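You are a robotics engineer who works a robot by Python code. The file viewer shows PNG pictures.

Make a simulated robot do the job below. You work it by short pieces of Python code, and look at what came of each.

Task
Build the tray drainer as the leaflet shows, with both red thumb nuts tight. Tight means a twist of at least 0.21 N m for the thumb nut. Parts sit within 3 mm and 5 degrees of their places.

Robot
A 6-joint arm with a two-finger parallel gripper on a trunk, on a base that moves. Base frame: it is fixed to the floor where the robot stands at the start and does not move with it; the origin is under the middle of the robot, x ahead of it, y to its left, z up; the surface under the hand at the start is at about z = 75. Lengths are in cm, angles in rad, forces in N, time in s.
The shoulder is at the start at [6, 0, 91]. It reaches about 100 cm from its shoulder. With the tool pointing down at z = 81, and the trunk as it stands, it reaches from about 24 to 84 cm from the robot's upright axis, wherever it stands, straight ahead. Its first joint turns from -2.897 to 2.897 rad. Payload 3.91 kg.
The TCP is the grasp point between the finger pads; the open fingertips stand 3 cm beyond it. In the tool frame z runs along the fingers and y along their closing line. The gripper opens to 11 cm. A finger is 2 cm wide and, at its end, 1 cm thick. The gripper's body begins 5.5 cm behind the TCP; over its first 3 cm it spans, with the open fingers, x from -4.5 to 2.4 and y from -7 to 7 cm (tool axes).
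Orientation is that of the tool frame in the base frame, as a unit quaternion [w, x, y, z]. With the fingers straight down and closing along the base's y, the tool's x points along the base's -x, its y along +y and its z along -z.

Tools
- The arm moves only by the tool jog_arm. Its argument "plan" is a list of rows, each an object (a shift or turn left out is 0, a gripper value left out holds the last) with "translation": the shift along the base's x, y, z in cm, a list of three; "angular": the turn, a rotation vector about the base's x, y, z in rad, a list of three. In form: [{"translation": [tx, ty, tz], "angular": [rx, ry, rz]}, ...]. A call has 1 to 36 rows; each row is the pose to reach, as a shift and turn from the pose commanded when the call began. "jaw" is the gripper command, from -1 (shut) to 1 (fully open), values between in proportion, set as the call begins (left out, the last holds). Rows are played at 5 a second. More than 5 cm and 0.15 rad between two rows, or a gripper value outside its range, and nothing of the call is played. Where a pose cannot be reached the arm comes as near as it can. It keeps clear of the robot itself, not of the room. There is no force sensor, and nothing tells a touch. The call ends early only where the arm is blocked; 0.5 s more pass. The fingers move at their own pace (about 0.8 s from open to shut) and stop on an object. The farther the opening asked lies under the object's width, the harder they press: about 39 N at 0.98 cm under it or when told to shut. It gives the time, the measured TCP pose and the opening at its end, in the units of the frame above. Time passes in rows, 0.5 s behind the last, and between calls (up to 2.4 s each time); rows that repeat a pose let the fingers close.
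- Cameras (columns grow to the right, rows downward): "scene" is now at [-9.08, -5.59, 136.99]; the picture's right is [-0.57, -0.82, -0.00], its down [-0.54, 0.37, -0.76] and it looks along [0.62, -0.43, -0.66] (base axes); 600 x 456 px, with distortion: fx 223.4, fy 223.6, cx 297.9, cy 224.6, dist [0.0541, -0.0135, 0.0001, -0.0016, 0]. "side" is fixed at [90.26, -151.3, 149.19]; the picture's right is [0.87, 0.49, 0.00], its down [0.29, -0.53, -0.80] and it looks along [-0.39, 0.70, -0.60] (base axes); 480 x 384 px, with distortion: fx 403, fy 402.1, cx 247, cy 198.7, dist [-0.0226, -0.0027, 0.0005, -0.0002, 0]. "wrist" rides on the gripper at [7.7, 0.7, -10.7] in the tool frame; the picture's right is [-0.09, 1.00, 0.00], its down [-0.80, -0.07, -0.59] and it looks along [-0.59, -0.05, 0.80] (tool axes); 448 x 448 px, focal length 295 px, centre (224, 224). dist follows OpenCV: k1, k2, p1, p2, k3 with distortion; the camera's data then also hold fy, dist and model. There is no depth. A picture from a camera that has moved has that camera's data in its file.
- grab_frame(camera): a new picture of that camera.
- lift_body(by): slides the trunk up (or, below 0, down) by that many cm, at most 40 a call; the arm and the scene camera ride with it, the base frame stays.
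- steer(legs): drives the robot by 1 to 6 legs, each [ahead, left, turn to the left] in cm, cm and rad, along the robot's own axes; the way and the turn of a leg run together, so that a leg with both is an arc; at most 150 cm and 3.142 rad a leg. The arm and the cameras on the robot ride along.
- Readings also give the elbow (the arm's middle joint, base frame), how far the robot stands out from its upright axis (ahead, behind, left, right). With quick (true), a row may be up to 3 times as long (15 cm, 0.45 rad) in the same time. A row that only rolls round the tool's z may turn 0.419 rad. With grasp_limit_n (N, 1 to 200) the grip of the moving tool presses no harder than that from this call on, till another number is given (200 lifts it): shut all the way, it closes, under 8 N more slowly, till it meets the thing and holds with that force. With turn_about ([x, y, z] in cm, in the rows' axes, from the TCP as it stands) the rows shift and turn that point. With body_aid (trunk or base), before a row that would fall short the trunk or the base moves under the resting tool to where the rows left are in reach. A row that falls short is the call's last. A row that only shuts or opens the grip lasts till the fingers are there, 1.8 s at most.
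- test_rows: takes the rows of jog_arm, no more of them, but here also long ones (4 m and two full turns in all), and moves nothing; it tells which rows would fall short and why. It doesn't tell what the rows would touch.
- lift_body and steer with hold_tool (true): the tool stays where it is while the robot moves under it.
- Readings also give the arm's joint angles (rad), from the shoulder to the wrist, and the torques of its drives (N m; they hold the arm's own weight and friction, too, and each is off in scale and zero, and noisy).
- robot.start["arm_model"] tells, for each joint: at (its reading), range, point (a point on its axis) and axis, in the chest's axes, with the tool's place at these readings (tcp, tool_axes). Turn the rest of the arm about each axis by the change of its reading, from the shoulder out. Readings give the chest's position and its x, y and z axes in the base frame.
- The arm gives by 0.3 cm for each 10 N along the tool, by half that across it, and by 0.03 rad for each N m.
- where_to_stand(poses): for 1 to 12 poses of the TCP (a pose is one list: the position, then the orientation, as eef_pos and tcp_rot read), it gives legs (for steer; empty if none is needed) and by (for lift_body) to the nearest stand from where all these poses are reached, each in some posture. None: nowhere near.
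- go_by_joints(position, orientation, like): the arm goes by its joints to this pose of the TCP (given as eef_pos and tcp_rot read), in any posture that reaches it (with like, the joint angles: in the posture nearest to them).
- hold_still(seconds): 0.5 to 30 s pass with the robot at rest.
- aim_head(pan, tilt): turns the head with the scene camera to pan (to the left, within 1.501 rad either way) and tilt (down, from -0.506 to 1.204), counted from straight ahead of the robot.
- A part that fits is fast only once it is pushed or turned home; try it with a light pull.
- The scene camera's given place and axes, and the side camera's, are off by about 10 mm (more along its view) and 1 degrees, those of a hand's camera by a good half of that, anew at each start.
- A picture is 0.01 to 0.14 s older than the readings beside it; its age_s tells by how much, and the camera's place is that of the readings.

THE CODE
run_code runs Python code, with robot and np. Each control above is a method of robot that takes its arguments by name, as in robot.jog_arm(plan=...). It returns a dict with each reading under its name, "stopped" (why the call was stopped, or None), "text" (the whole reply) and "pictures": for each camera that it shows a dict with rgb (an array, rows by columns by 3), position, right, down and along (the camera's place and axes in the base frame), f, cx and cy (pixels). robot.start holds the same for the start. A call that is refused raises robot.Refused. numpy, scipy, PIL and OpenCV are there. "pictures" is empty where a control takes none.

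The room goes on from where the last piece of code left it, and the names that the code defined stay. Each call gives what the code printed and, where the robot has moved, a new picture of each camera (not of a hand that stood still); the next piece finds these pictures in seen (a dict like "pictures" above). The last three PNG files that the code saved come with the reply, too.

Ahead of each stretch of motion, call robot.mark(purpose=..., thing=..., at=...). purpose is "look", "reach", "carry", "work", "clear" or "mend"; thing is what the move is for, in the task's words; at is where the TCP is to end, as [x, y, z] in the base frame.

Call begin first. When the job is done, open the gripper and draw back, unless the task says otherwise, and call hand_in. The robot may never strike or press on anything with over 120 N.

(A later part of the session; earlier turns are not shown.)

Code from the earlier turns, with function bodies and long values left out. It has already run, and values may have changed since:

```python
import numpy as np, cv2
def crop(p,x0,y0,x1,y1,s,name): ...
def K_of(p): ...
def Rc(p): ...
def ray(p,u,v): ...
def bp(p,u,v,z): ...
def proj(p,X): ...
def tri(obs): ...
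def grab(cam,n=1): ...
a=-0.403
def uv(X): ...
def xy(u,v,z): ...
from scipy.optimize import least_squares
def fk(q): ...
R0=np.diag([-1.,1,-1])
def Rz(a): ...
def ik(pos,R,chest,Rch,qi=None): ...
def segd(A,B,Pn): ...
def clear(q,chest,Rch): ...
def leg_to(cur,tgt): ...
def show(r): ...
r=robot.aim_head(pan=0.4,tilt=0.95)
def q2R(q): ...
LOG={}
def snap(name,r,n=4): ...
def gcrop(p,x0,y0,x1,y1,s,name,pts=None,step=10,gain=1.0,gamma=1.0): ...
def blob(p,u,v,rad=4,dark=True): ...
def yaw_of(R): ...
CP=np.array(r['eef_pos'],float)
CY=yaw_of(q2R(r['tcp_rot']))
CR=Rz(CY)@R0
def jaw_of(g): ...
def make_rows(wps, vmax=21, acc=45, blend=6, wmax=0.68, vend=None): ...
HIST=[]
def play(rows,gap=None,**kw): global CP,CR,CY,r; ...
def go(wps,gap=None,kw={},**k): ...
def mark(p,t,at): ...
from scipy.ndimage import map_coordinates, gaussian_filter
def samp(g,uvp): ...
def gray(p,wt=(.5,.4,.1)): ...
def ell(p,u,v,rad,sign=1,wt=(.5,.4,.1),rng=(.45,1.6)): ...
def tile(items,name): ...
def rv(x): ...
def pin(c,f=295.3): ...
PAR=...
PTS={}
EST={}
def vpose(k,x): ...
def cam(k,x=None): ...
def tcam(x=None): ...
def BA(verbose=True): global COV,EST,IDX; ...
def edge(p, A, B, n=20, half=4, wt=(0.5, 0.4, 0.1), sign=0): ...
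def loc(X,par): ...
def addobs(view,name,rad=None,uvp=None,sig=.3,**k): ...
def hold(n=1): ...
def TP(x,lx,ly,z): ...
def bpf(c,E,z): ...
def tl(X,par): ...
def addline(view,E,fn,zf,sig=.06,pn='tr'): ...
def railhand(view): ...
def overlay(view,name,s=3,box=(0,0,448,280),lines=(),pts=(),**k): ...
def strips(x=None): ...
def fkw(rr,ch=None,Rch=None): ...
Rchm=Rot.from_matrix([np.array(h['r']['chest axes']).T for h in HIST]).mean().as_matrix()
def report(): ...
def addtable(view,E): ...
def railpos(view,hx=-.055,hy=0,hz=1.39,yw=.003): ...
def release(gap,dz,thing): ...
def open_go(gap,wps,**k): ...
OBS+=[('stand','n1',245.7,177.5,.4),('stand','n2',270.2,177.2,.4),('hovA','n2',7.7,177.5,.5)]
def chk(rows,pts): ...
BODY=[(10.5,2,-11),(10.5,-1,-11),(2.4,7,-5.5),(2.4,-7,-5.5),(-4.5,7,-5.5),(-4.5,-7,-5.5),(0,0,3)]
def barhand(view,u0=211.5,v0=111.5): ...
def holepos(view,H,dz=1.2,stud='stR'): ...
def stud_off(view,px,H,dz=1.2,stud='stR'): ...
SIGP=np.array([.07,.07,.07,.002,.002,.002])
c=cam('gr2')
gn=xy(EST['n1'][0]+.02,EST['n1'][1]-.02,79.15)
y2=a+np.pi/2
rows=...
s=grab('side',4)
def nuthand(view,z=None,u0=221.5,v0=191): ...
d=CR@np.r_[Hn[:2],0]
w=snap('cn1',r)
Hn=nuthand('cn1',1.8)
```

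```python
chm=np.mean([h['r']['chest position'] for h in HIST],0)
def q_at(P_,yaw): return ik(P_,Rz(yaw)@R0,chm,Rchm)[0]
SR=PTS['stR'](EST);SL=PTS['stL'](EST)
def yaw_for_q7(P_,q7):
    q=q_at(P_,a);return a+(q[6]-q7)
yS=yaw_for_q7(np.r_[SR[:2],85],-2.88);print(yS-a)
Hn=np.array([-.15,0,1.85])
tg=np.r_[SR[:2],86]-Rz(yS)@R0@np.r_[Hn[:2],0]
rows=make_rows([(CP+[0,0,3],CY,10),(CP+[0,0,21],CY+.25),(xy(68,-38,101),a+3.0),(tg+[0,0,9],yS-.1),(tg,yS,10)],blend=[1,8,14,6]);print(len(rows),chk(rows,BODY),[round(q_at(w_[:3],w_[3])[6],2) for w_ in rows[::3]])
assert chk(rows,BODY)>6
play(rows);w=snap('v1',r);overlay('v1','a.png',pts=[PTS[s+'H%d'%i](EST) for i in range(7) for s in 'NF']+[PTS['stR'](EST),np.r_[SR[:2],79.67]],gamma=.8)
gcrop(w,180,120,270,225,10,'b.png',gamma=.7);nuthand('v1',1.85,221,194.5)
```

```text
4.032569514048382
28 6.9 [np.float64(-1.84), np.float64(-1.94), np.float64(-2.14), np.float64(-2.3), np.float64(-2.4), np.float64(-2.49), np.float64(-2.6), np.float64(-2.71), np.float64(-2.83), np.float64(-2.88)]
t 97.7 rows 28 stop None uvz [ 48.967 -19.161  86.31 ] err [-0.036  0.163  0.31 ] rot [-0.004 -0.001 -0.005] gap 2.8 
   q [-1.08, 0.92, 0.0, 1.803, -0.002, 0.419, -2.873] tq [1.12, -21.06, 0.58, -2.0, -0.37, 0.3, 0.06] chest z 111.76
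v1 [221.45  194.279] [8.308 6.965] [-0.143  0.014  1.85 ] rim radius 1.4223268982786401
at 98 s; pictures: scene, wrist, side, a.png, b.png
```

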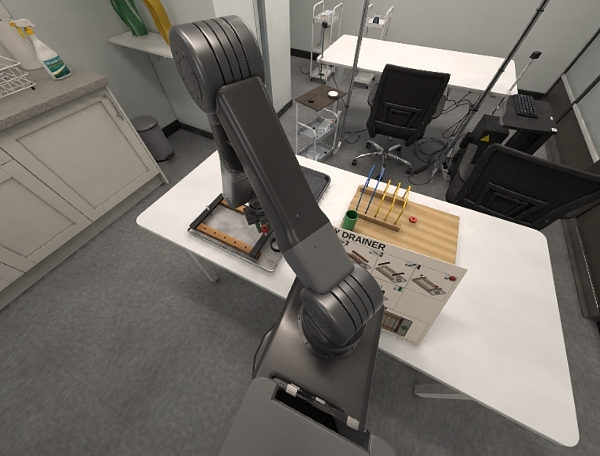

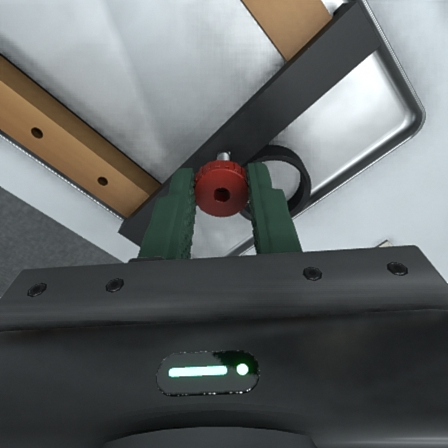

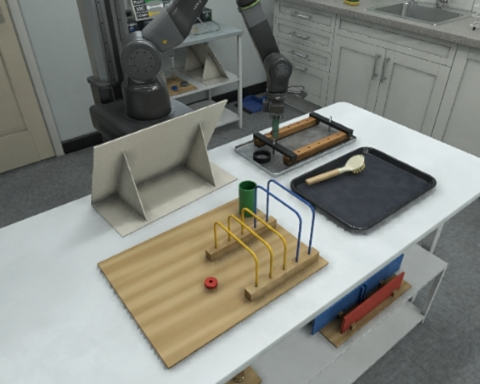

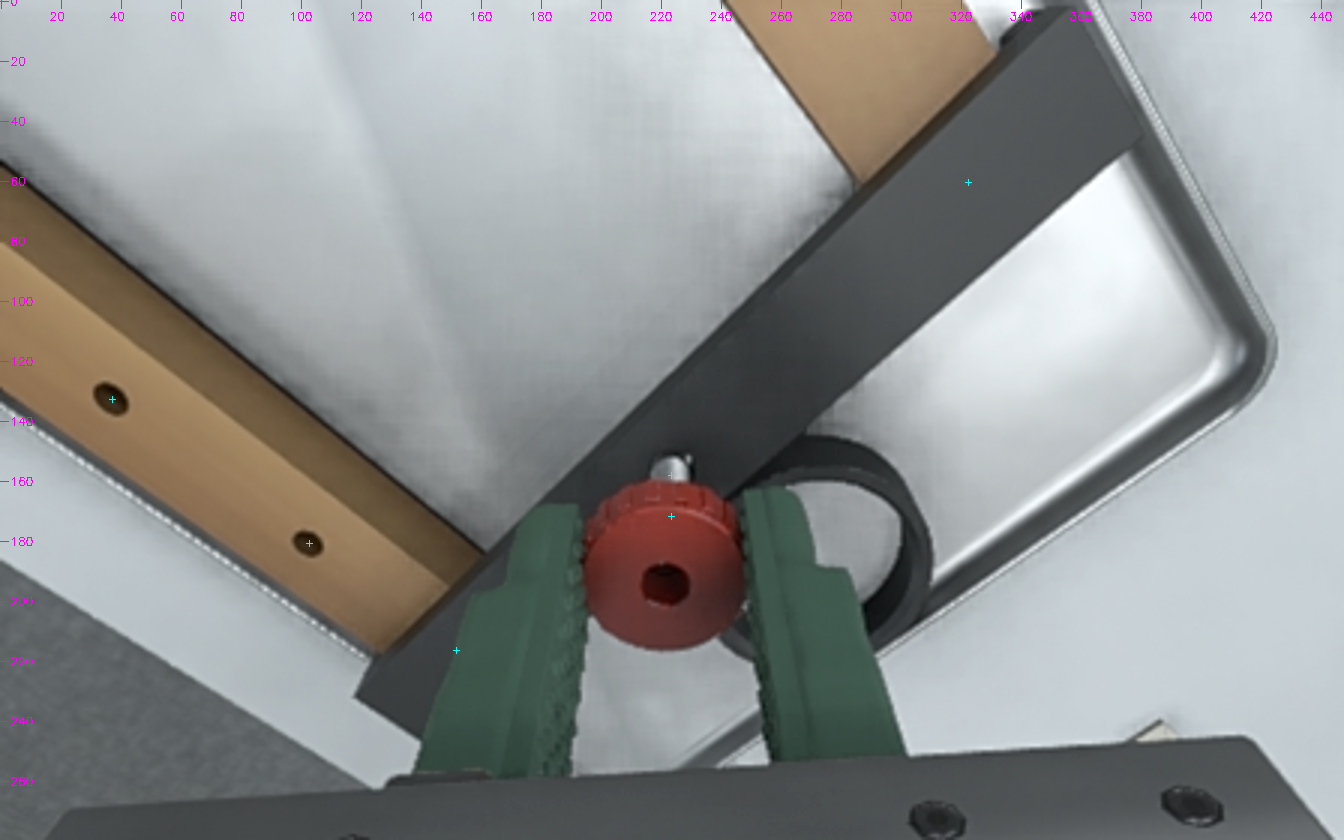

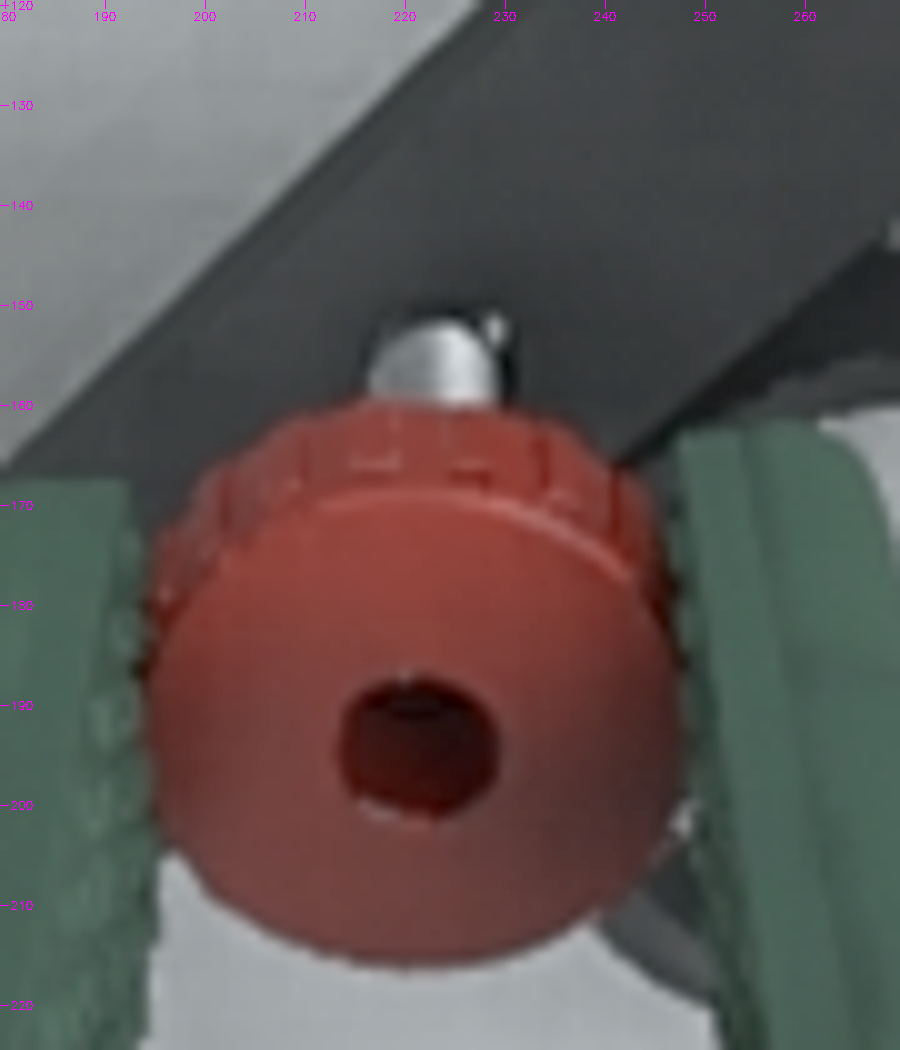

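```python
PAR['bz']=(np.array([1.2]),np.array([.08]))
for en,sx in (('L',1),('R',-1)): PTS['sm'+en]=lambda x,sx=sx: TP(x,sx*x['tg'][1],0,x['rz'][0]+x['bz'][0])
addobs('v1','NH1',.36,uvp=(102.3,180.5));addobs('v1','NH2',.36,uvp=(36.7,132.5));OBS.append(('v1','smR',222.9,157.7,.5))
BA(['c','t','v:v1','n','bz'])
def nutpos(view,H,stud):
    t,R=vpose(view,EST);X=t+R@(np.array(H)+[0,0,1.78]);d=uv(X-PTS[stud](EST));print('nut bottom - stud top',d);return d
Hn=nuthand('v1',1.85,221,194.5);d=nutpos('v1',Hn,'stR')
def helix(C,H,y0,dyaw,z0,z1,step=.41):
    n=int(np.ceil(abs(dyaw)/step));out=[]
    for i in range(1,n+1):
        y=y0+dyaw*i/n;out.append(np.r_[C[:2]-(Rz(y)@R0@np.r_[H[:2],0])[:2],z0+(z1-z0)*i/n,y])
    return np.array(out)
rows=helix(CP+CR@np.r_[Hn[:2],0],Hn,CY,-5.7,CP[2],CP[2]-.2)
t=robot.test_rows(plan=[dict(translation=[float(x) for x in w_[:3]-CP],angular=[0.,0.,float(w_[3]-CY)]) for w_ in rows]);print(t['text'])
```

```text
v1 NH1 [102.265 180.762] pred [102.76  180.755] ax [0.392 0.291]
v1 NH2 [ 36.536 132.57 ] pred [ 36.933 132.718] ax [0.447 0.293]
cost 59.0 n 172
ct [  7.897   0.756 -11.545] +- [0.039 0.026 0.07 ]
cr [-0.0058  0.0064 -0.0054] +- [0.002 0.001 0.001]
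tr [48.908 -4.927  1.571] +- [0.024 0.029 0.002]
tz [75.452 76.076 78.017 81.662] +- [0.081 0.076 0.092 0.087]
tg [ 7.979 14.508 15.929  1.251] +- [0.021 0.017 0.053 0.016]
te [17.508  0.    74.913] +- [0.08  0.003 0.135]
n1 [ 86.565 -77.336  77.574] +- [0.042 0.049 0.095]
n2 [ 86.551 -71.573] +- [0.048 0.06 ]
bz [1.179] +- [0.067]
v:v1 [-0.0019 -0.0152  0.0045 -0.     -0.0001  0.    ] +- [0.047 0.04  0.05  0.002 0.002 0.002]
v1 [221.45  194.279] [8.308 6.965] [-0.143  0.014  1.85 ] rim radius 1.422798344053357
nut bottom - stud top [-0.005  0.129  1.022]
every row is in reach
at 98 s; pictures: scene, wrist, side
```

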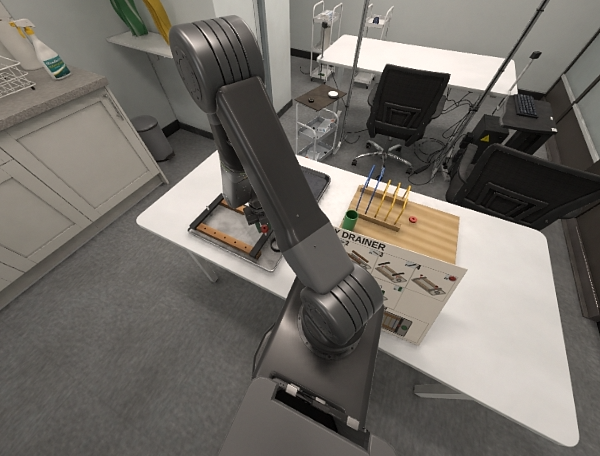

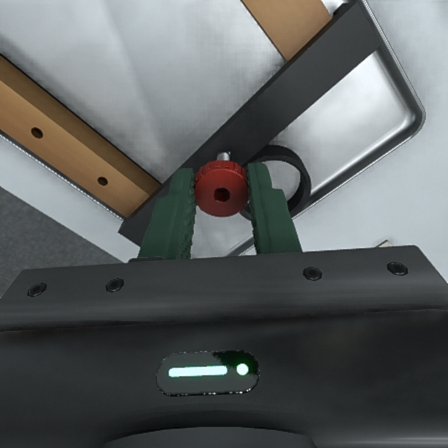

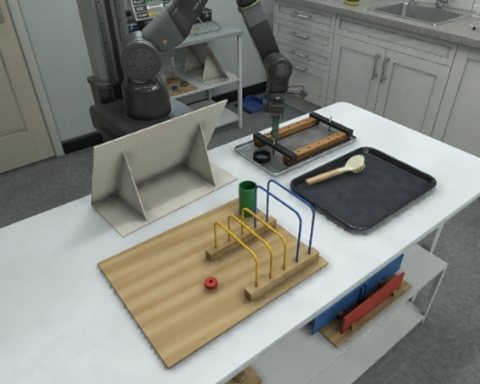

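```python
p0=CP+xy(0,-.16,0)
go([(p0+[0,0,-.5],CY),(p0+[0,0,-1.45],CY,2.5)],vmax=4,blend=.2)
w=snap('v2',r);Hn=nuthand('v2',1.85,221,194.5)
def locate(view,names,verbose=True):
    # pose of this view alone from rail holes, map held fixed
    global EST
    c=cam(view);obs=[]
    for n in names:
        X=PTS[n](EST);p=proj(c,X)[0];rp=.36*c['f']/((X-c['position'])@c['along']);e,ax=ell(c,p[0],p[1],rp);obs.append((n,e));OBS.append((view,n,e[0],e[1],.3))
        if verbose: print('  ',n,e,e-p)
    def f(d):
        x=dict(EST);x['v:'+view]=d;cc=cam(view,x);return np.concatenate([(pin((PTS[n](x)-cc['position'])@Rc(cc),cc['f'])-e)/.3 for n,e in obs]+[d/SIGP])
    EST['v:'+view]=least_squares(f,np.zeros(6),x_scale=SIGP).x
    if verbose: print('   pose fix',uv(EST['v:'+view][:3]),EST['v:'+view][3:]*1000)
locate('v2',['NH1','NH2']);nutpos('v2',Hn,'stR')
gcrop(w,180,120,270,225,10,'b.png',gamma=.7)
```

```text
t 98.6 rows 3 stop None uvz [ 48.965 -19.488  85.03 ] err [-0.038 -0.004  0.48 ] rot [ 0.001 -0.004 -0.005] gap 2.8 
   q [-1.079, 0.951, 0.0, 1.805, -0.003, 0.38, -2.873] tq [0.73, -16.02, 0.59, -0.15, -0.05, 0.7, 0.1] chest z 111.79
v2 [221.478 194.22 ] [8.3   7.015] [-0.14   0.015  1.85 ] rim radius 1.4455876670823782
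   NH1 [ 94.675 187.848] [1.611 0.955]
   NH2 [ 24.503 137.598] [2.227 1.169]
   pose fix [-0.003  0.109  0.02 ] [ 0.864 -0.212 -0.508]
nut bottom - stud top [-0.008 -0.05  -0.243]
at 99 s; pictures: scene, wrist, side, b.png
```

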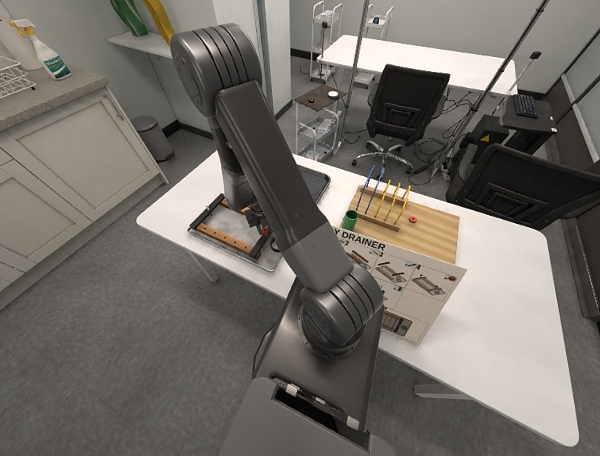

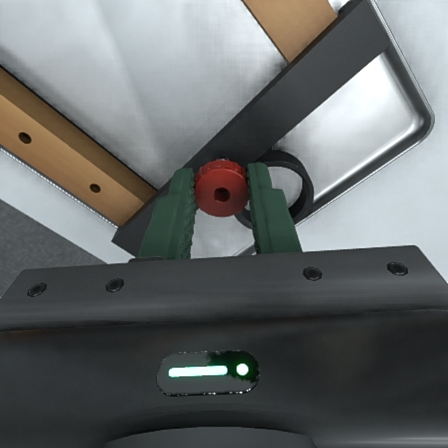

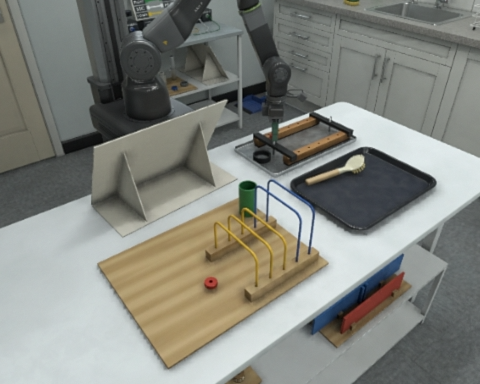

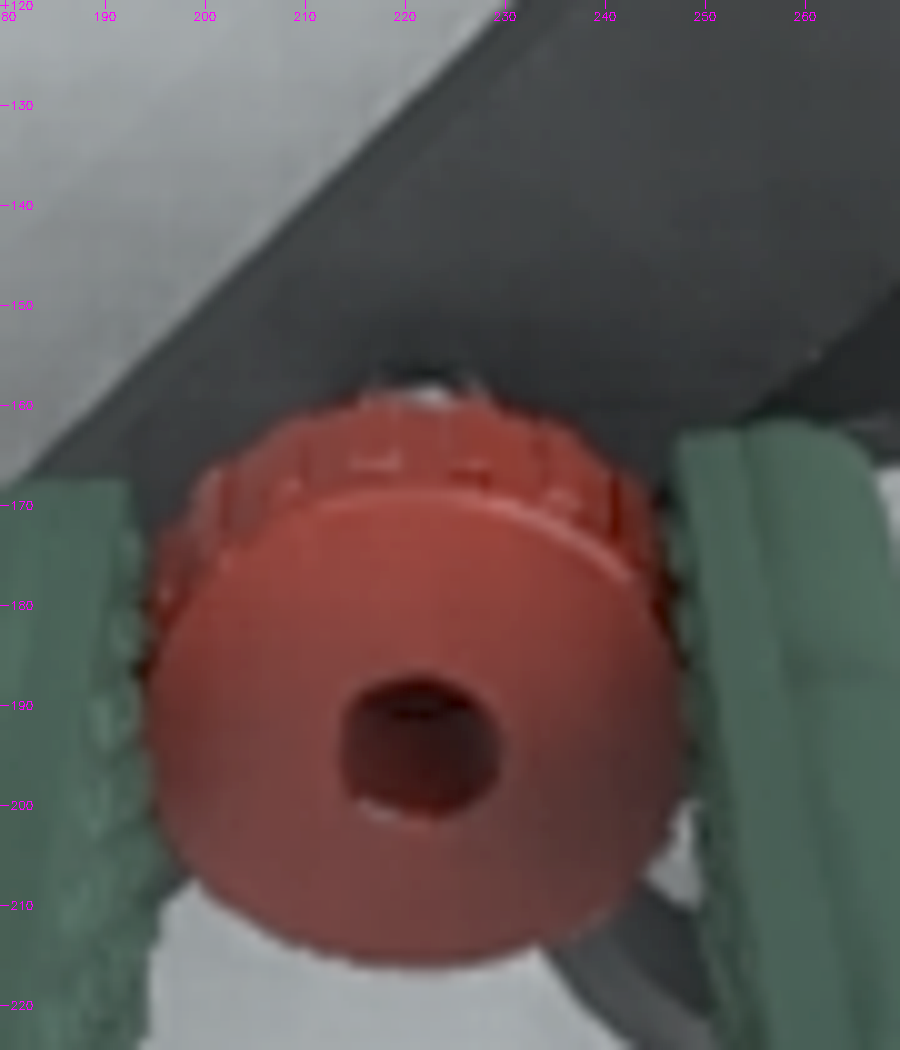

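```python
def prof(total,step=.41):
    n=3
    while True:
        wts=np.ones(n);wts[0]=.5;wts[-1]=.5
        if abs(total)/wts.sum()<=step: return np.cumsum(wts)/wts.sum()
        n+=1
def turn_rows(dyaw,dz=0,H=(0,0),step=.41,dxy=(0,0,0)):
    H=np.r_[H[:2],0];C=CP+CR@H
    return np.array([np.r_[C-Rz(CY+dyaw*s)@R0@H+[0,0,dz*s]+np.array(dxy)*s,CY+dyaw*s] for s in prof(dyaw,step)])
def play_t(rows,gap=None,**kw):
    try: return play(rows,gap,**kw)
    except robot.Refused as e:
        print('refused:',e);return play(rows,gap,quick=True,**kw)
mark('work','red thumb nut',CP+[0,0,-1.7])
play_t(turn_rows(-5.7,-.08,Hn,step=.33),grasp_limit_n=16)
w=snap('v3',r);Hn=nuthand('v3',1.85,221,194.5);overlay('v3','a.png',pts=[PTS[s+'H%d'%i](EST) for i in range(7) for s in 'NF'],gamma=.8);nutpos('v3',Hn,'stR')
```

```text
t 102.8 rows 19 stop None uvz [ 49.03  -19.308  84.57 ] err [0.105 0.154 0.1  ] rot [ 0.002 -0.008  0.001] gap 2.86 
   q [-1.08, 0.963, 0.0, 1.806, -0.002, 0.365, 2.82] tq [1.75, -20.45, 0.51, 0.02, -0.2, 0.86, 0.0] chest z 111.76
v3 [221.36  194.304] [8.315 7.157] [-0.144  0.009  1.85 ] rim radius 1.4325359327519904
nut bottom - stud top [ 0.143  0.002 -0.723]
at 103 s; pictures: scene, wrist, side, a.png
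```

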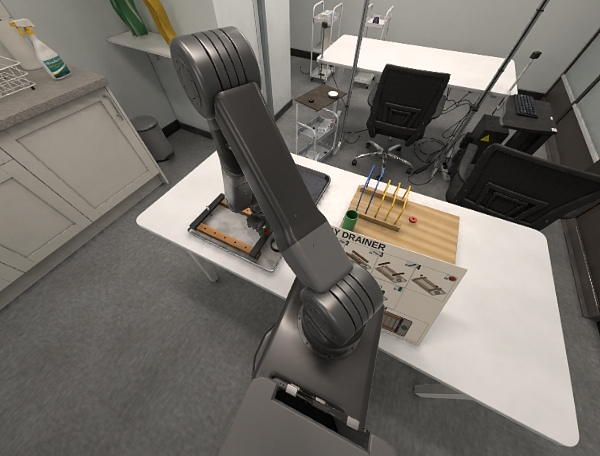

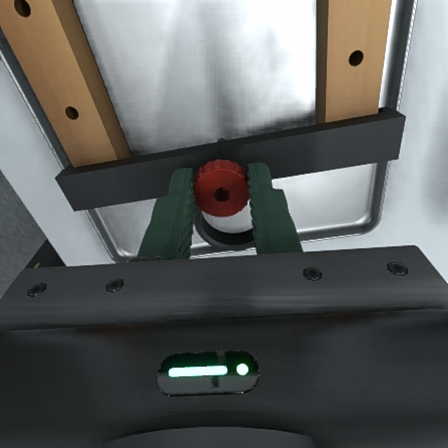

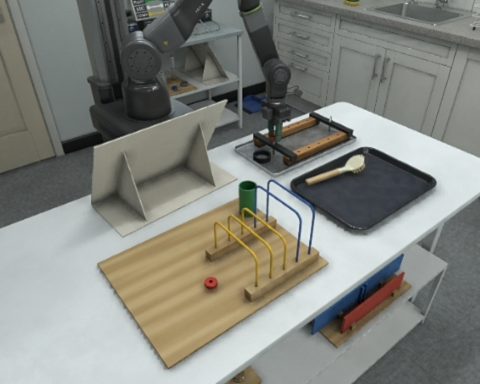

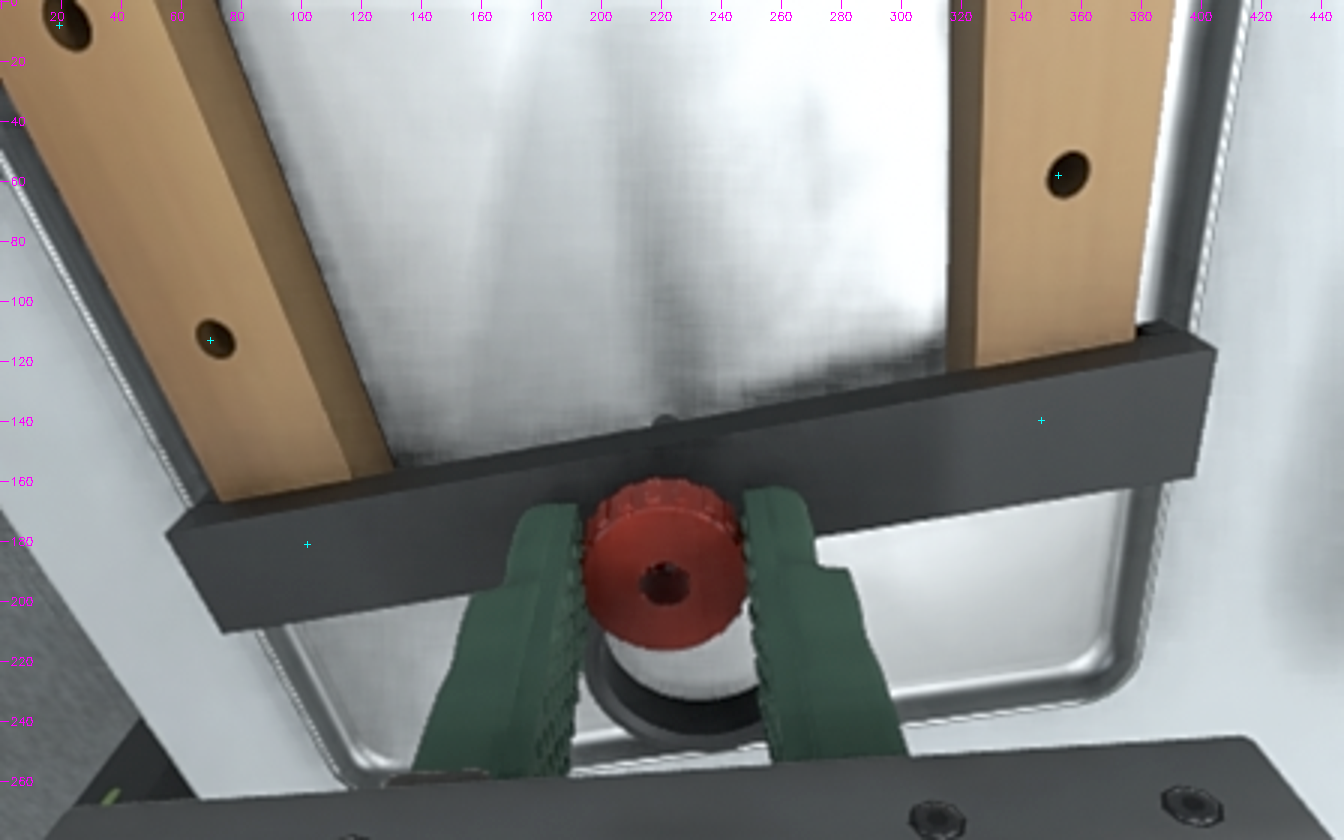

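```python
locate('v3',['NH1','FH1']);nutpos('v3',Hn,'stR')
t,R=vpose('v3',EST);print('true-cmd',uv(t-CP))
C=CP+CR@np.r_[Hn[:2],0];print('cmd centre - stud',uv(C-SR))
play_t(np.vstack([hold(1),turn_rows(5.75,0,dxy=C-CP)]),gap=4.2)
w=snap('v4',r);locate('v4',['NH1','NH2']);t,R=vpose('v4',EST);print('tcp - stud top',uv(t-SR))
gcrop(w,180,120,270,225,10,'b.png',gamma=.7,pts=proj(tcam(),[[0,0,1.85]]));nuthand('v4',1.85,221,192.5)
```

```text
NH1 [ 71.369 112.698] [ 1.829 -0.291]
   FH1 [355.625  57.798] [ 3.373 -0.066]
   pose fix [-0.13   0.004 -0.062] [0.229 1.039 1.003]
nut bottom - stud top [ 0.008  0.005 -0.785]
true-cmd [-0.026  0.158  0.038]
cmd centre - stud [ 0.011 -0.166  2.816]
t 107.1 rows 17 stop None uvz [ 48.906 -19.655  84.47 ] err [-0.014 -0.048  0.   ] rot [-0.005  0.003 -0.003] gap 4.26 
   q [-1.08, 0.963, 0.0, 1.805, -0.003, 0.377, -2.923] tq [1.21, -21.33, 0.5, -1.75, -0.26, 0.46, 0.1] chest z 111.76
   NH1 [ 86.345 182.54 ] [1.782 0.401]
   NH2 [ 13.316 126.349] [2.498 0.459]
   pose fix [-0.035  0.09   0.037] [ 1.025  0.013 -0.056]
tcp - stud top [-0.038 -0.123  2.854]
v4 [221.582 194.715] [9.562 8.237] [-0.17   0.018  1.85 ] rim radius 1.6912198235081597
at 107 s; pictures: scene, wrist, side, b.png
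```

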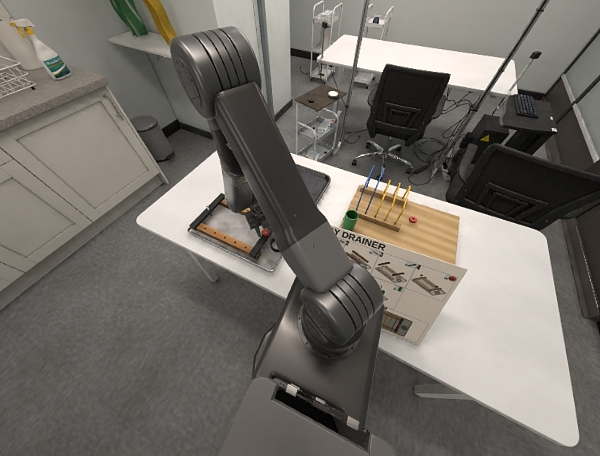

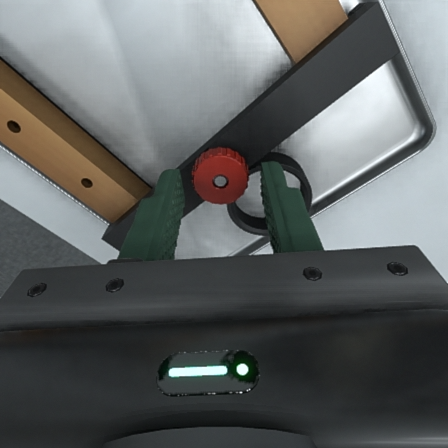

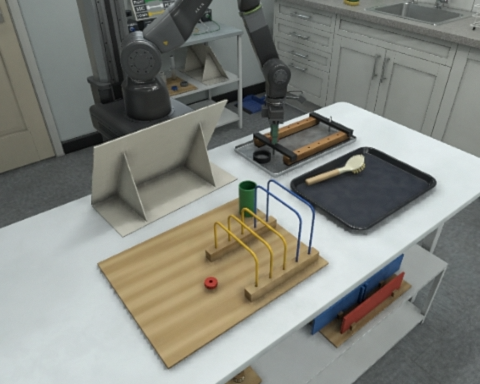

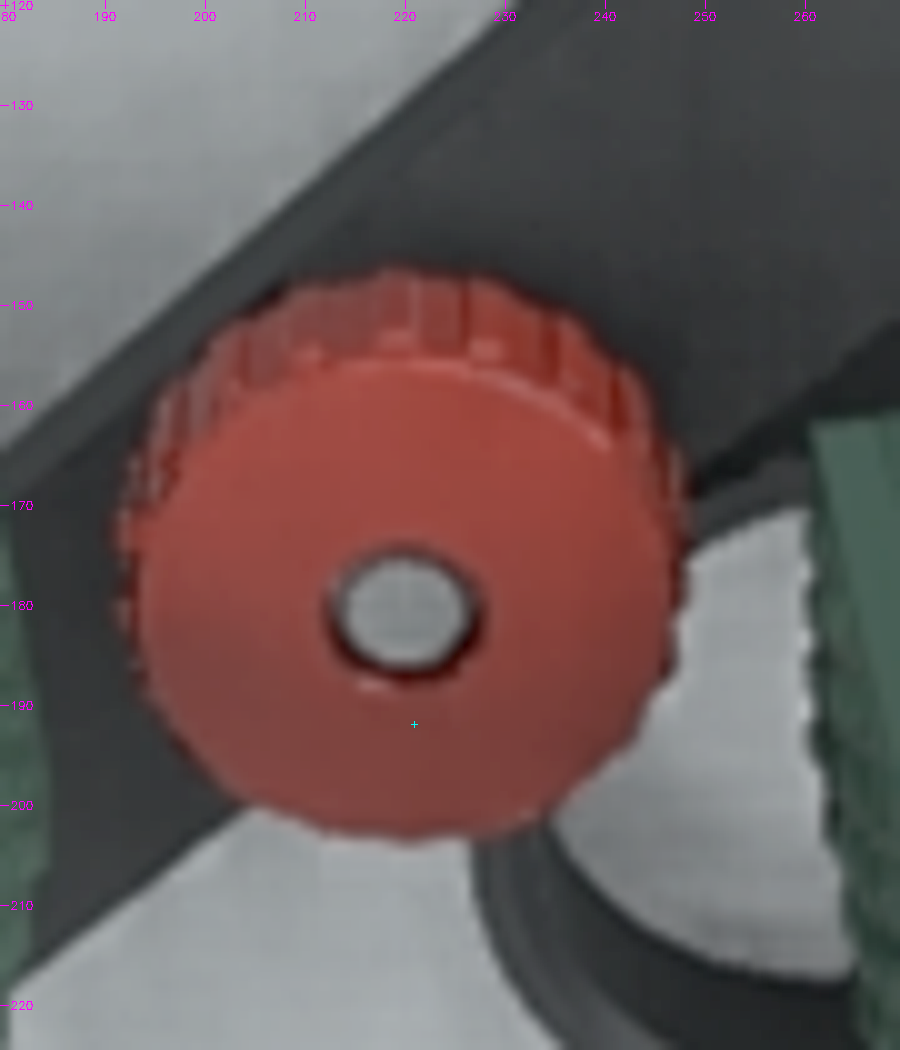

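```python
def nuttop(view,u0,v0,stud):
    # height of the nut's top from its outline, taken as coaxial with the stud
    p=LOG[view];c=cam(view);g=gaussian_filter(p['rgb'][...,0].astype(float)-p['rgb'][...,1],.6);E=[];e=np.array([u0,v0])
    for th in np.radians(np.arange(55,126,7)):
        d=np.array([np.cos(th),np.sin(th)]);rs=np.arange(17,33,.1);pr=samp(g,e+rs[:,None]*d);E.append(e+d*rs[np.gradient(gaussian_filter(pr,4)).argmin()])
    S=PTS[stud](EST);z=least_squares(lambda z:np.linalg.norm(bpf(c,E,z[0])[:,:2]-S[:2],axis=1)-1.45,[81.7]).x[0];print(view,'nut top z',round(z,3),'stud top',round(S[2],3));return z
nuttop('v4',220,180.7,'stR')
go([(CP+xy(.03,.05,-1.25),CY)],vmax=5)
w=snap('v5',r);locate('v5',['NH1']);t,R=vpose('v5',EST);print('tcp - stud top',uv(t-SR));nuttop('v5',221,193,'stR')
play_t(np.vstack([hold(1),turn_rows(-2.9,-.05,step=.38)]),gap=0,grasp_limit_n=12)
w=snap('v6',r);overlay('v6','a.png',pts=[PTS[s+'H%d'%i](EST) for i in range(7) for s in 'NF'],gamma=.8)
tile([(LOG['v5'],180,140,265,230,7,dict(gamma=.7)),(w,180,140,265,230,7,dict(gamma=.7))],'b.png')
```

```text
v4 nut top z 81.765 stud top 81.662
t 107.7 rows 2 stop None uvz [ 48.878 -19.384  83.3  ] err [-0.073  0.172  0.08 ] rot [-0.003  0.003 -0.006] gap 4.26 
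   q [-1.08, 0.993, 0.0, 1.798, -0.003, 0.356, -2.92] tq [0.58, -22.27, 0.71, -1.32, -0.42, 0.29, 0.09] chest z 111.76
   NH1 [ 80.412 192.67 ] [-1.744 -1.151]
   pose fix [ 0.011 -0.108  0.001] [-0.399  0.131  0.661]
tcp - stud top [-0.021 -0.051  1.647]
v5 nut top z 81.704 stud top 81.662
t 111.4 rows 10 stop None uvz [ 49.089 -19.294  83.45 ] err [0.139 0.263 0.28 ] rot [0.003 0.003 0.   ] gap 2.86 
   q [-1.075, 0.993, 0.0, 1.791, 0.017, 0.354, -0.049] tq [2.66, -20.51, 0.62, 0.21, -0.24, 0.84, 0.05] chest z 111.76
at 111 s; pictures: scene, wrist, side, a.png, b.png
```

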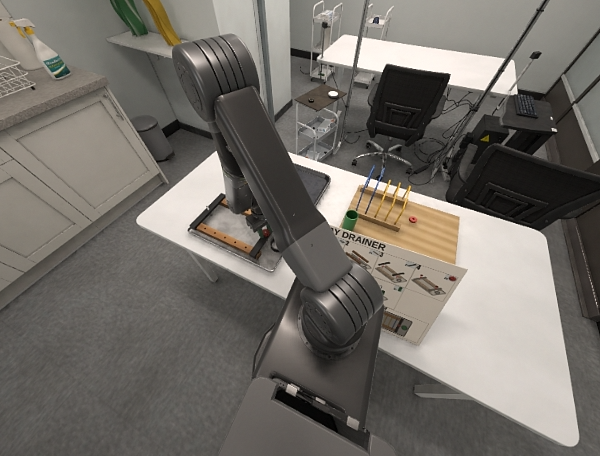

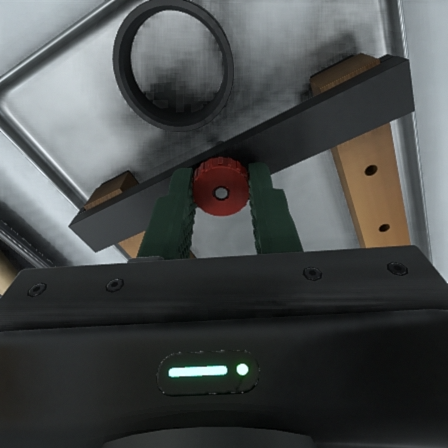

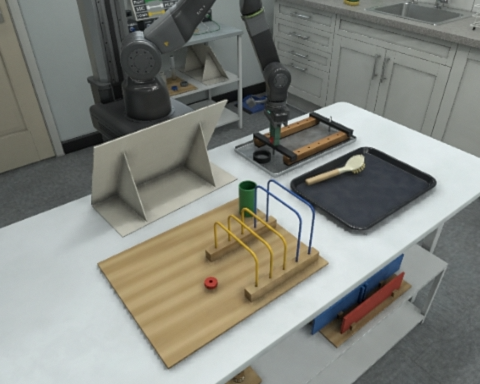

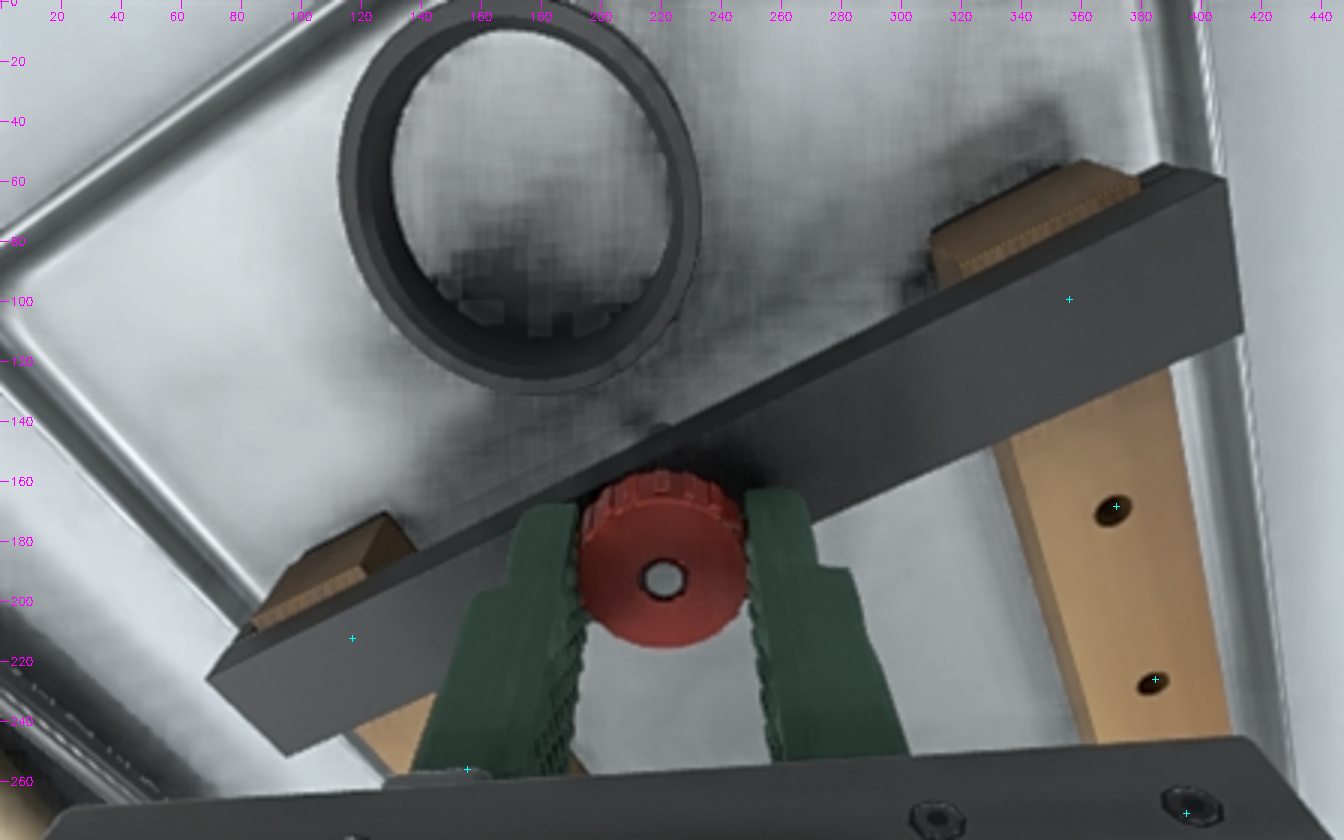

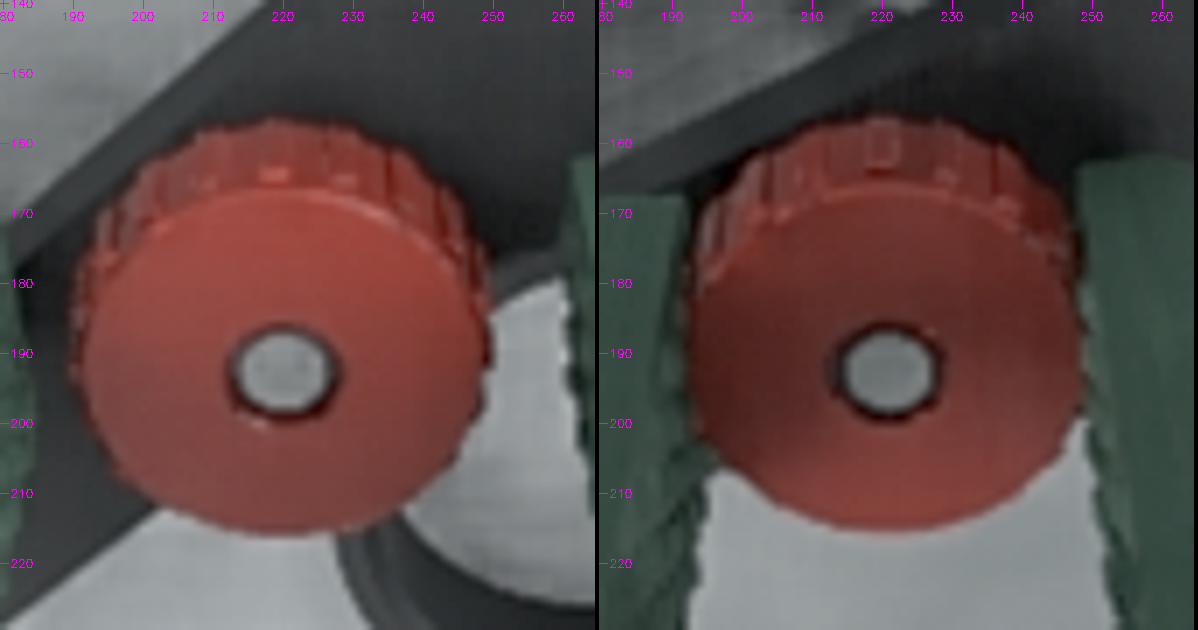

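```python
play_t(turn_rows(-2.95,-.08,step=.38,dxy=xy(-.03,.08,0)))
w=snap('v7',r)
tile([(LOG['v6'],190,150,255,222,9,dict(gamma=.7)),(w,190,150,255,222,9,dict(gamma=.7))],'b.png')
locate('v7',['NH1','FH1']);nuttop('v7',221,193,'stR');t,R=vpose('v7',EST);print('tcp - stud top',uv(t-SR))
```

```text
t 113.5 rows 9 stop None uvz [ 48.883 -19.447  83.24 ] err [-0.037  0.029  0.15 ] rot [-0.003  0.001  0.007] gap 2.86 
   q [-1.079, 0.997, 0.0, 1.794, 0.0, 0.354, 2.913] tq [0.6, -20.44, 0.7, -2.3, -0.28, -0.17, 0.05] chest z 111.76
   NH1 [ 60.644 130.467] [-0.706 -0.82 ]
   FH1 [357.626  40.545] [-0.772 -1.202]
   pose fix [ 0.022 -0.049  0.023] [-0.17  -0.13  -0.407]
v7 nut top z 81.616 stud top 81.662
tcp - stud top [-0.004 -0.056  1.61 ]
at 113 s; pictures: scene, wrist, side, b.png
```

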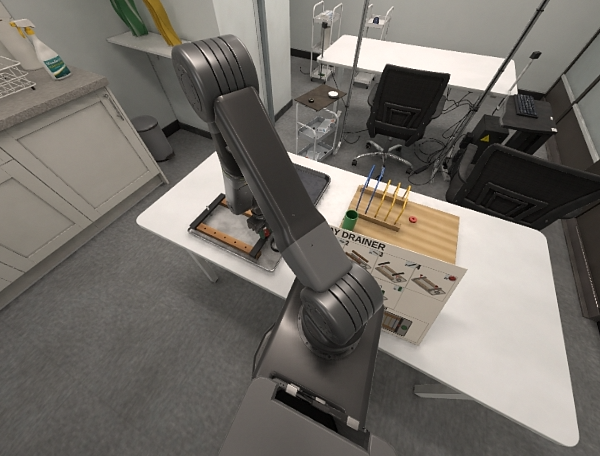

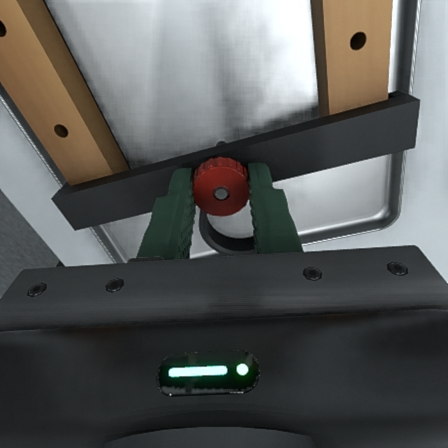

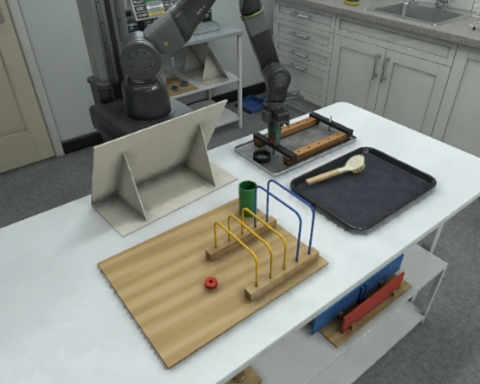

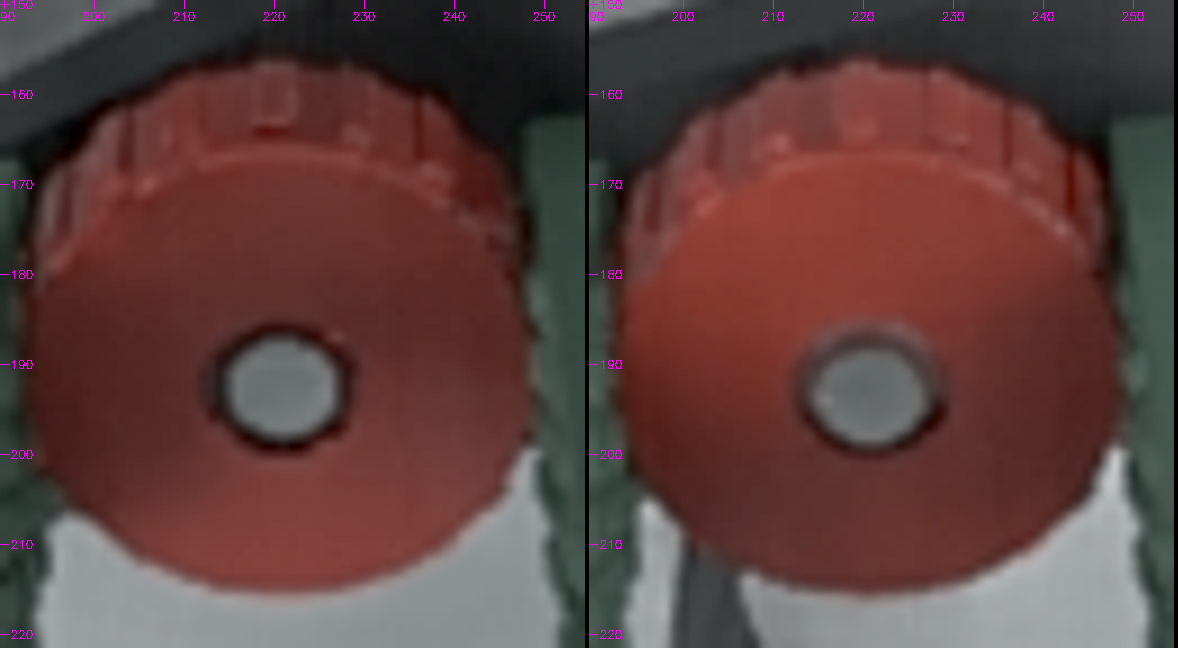

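```python
def rewind(dy=5.85): return play_t(np.vstack([hold(1),turn_rows(dy)]),gap=4.0)
rewind();w=snap('v8',r)
play_t(np.vstack([hold(1),turn_rows(-5.85,-.12,step=.38)]),gap=0,grasp_limit_n=12)
w=snap('v9',r)
tile([(LOG['v8'],190,150,255,222,9,dict(gamma=.7)),(w,190,150,255,222,9,dict(gamma=.7))],'b.png')
locate('v9',['NH1','FH1']);nuttop('v9',221,193,'stR');t,R=vpose('v9',EST);print('tcp - stud top',uv(t-SR))
```

```text
t 117.9 rows 17 stop None uvz [ 48.902 -19.493  83.26 ] err [-0.018 -0.017  0.17 ] rot [0.    0.    0.002] gap 3.98 
   q [-1.079, 0.997, 0.0, 1.796, 0.009, 0.346, -2.939] tq [1.46, -21.46, 0.59, -1.08, -0.25, 0.31, 0.12] chest z 111.76
t 123.0 rows 18 stop None uvz [ 48.99  -19.445  83.08 ] err [0.07  0.032 0.11 ] rot [ 0.001 -0.002 -0.006] gap 2.89 
   q [-1.08, 1.0, 0.0, 1.798, -0.005, 0.342, 2.932] tq [1.33, -20.45, 0.49, 0.14, -0.19, 0.78, 0.08] chest z 111.76
   NH1 [ 59.924 135.604] [1.061 0.319]
   FH1 [357.075  41.611] [1.467 0.395]
   pose fix [-0.054  0.029 -0.019] [0.163 0.281 0.142]
v9 nut top z 81.494 stud top 81.662
tcp - stud top [0.028 0.026 1.407]
at 123 s; pictures: scene, wrist, side, b.png
```

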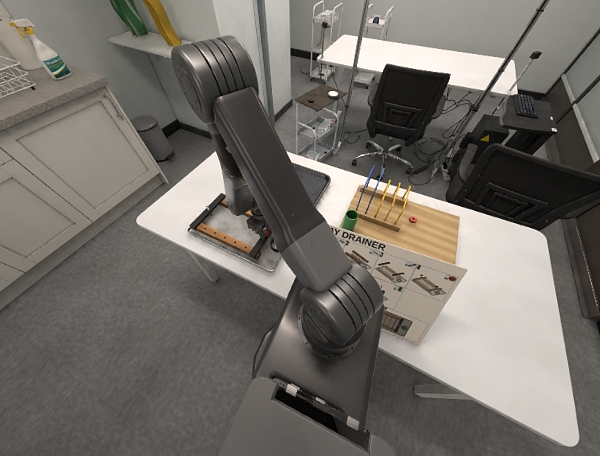

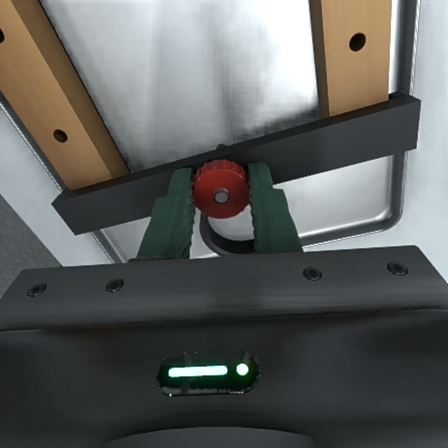

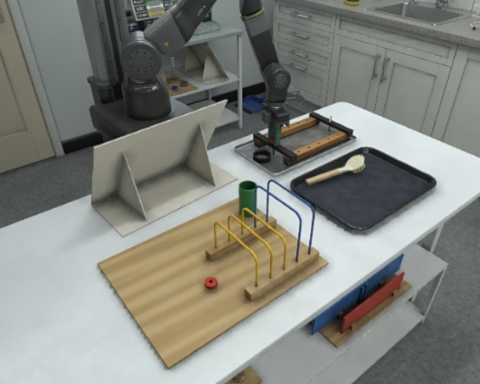

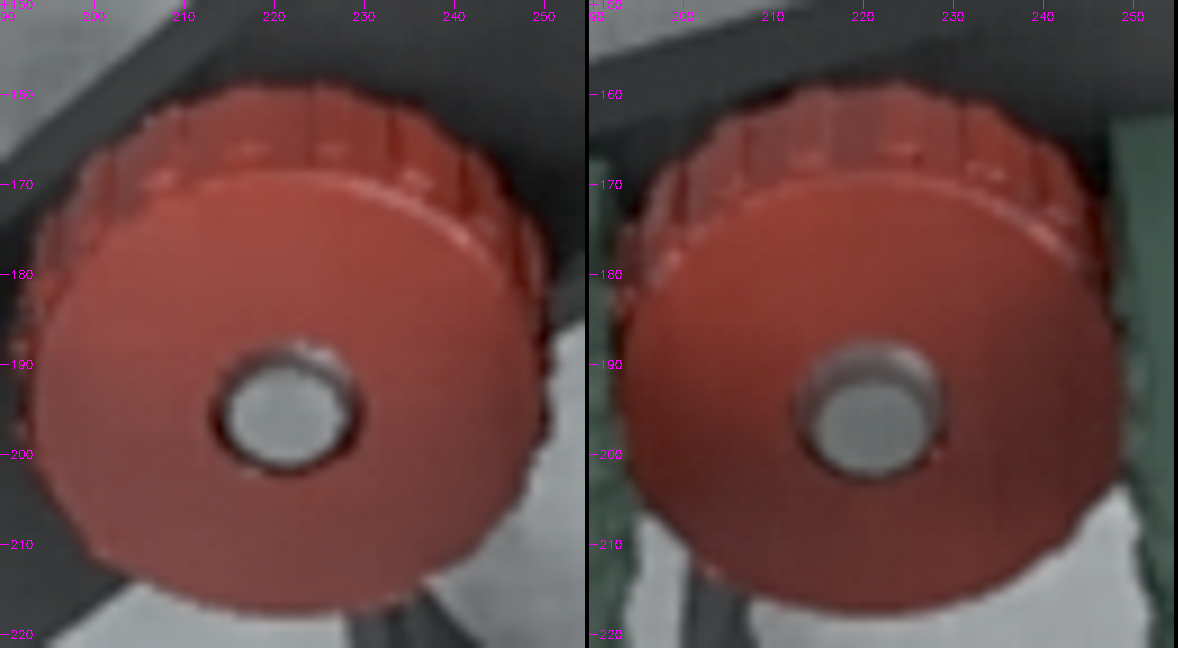

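```python
rewind();w=snap('v10',r)
play_t(np.vstack([hold(1),turn_rows(-2.9,-.05,step=.36)]),gap=0,grasp_limit_n=12)
w=snap('v11',r)
tile([(LOG['v10'],190,150,255,222,9,dict(gamma=.7)),(w,190,150,255,222,9,dict(gamma=.7))],'b.png')
locate('v11',['NH1','NH2']);nuttop('v11',221,193,'stR');t,R=vpose('v11',EST);print('tcp - stud top',uv(t-SR))
```

```text
t 127.2 rows 17 stop None uvz [ 49.031 -19.438  83.12 ] err [0.111 0.038 0.15 ] rot [-0.005  0.003 -0.001] gap 3.99 
   q [-1.079, 1.002, 0.0, 1.791, -0.002, 0.353, -2.923] tq [0.6, -21.52, 0.57, -1.65, -0.25, 0.32, 0.08] chest z 111.76
t 131.0 rows 11 stop None uvz [ 49.01  -19.414  83.07 ] err [0.09  0.062 0.15 ] rot [-0.005  0.002 -0.009] gap 2.86 
   q [-1.08, 1.002, 0.0, 1.791, -0.003, 0.351, -0.017] tq [-0.28, -22.3, 0.62, -1.55, -0.35, 0.15, 0.06] chest z 111.76
   NH1 [373.656 172.398] [-0.941 -0.383]
   NH2 [387.612 230.661] [-0.826 -0.194]
   pose fix [-0.038  0.031  0.018] [0.14  0.223 0.101]
v11 nut top z 81.606 stud top 81.662
tcp - stud top [0.064 0.057 1.434]
at 131 s; pictures: scene, wrist, side, b.png
```

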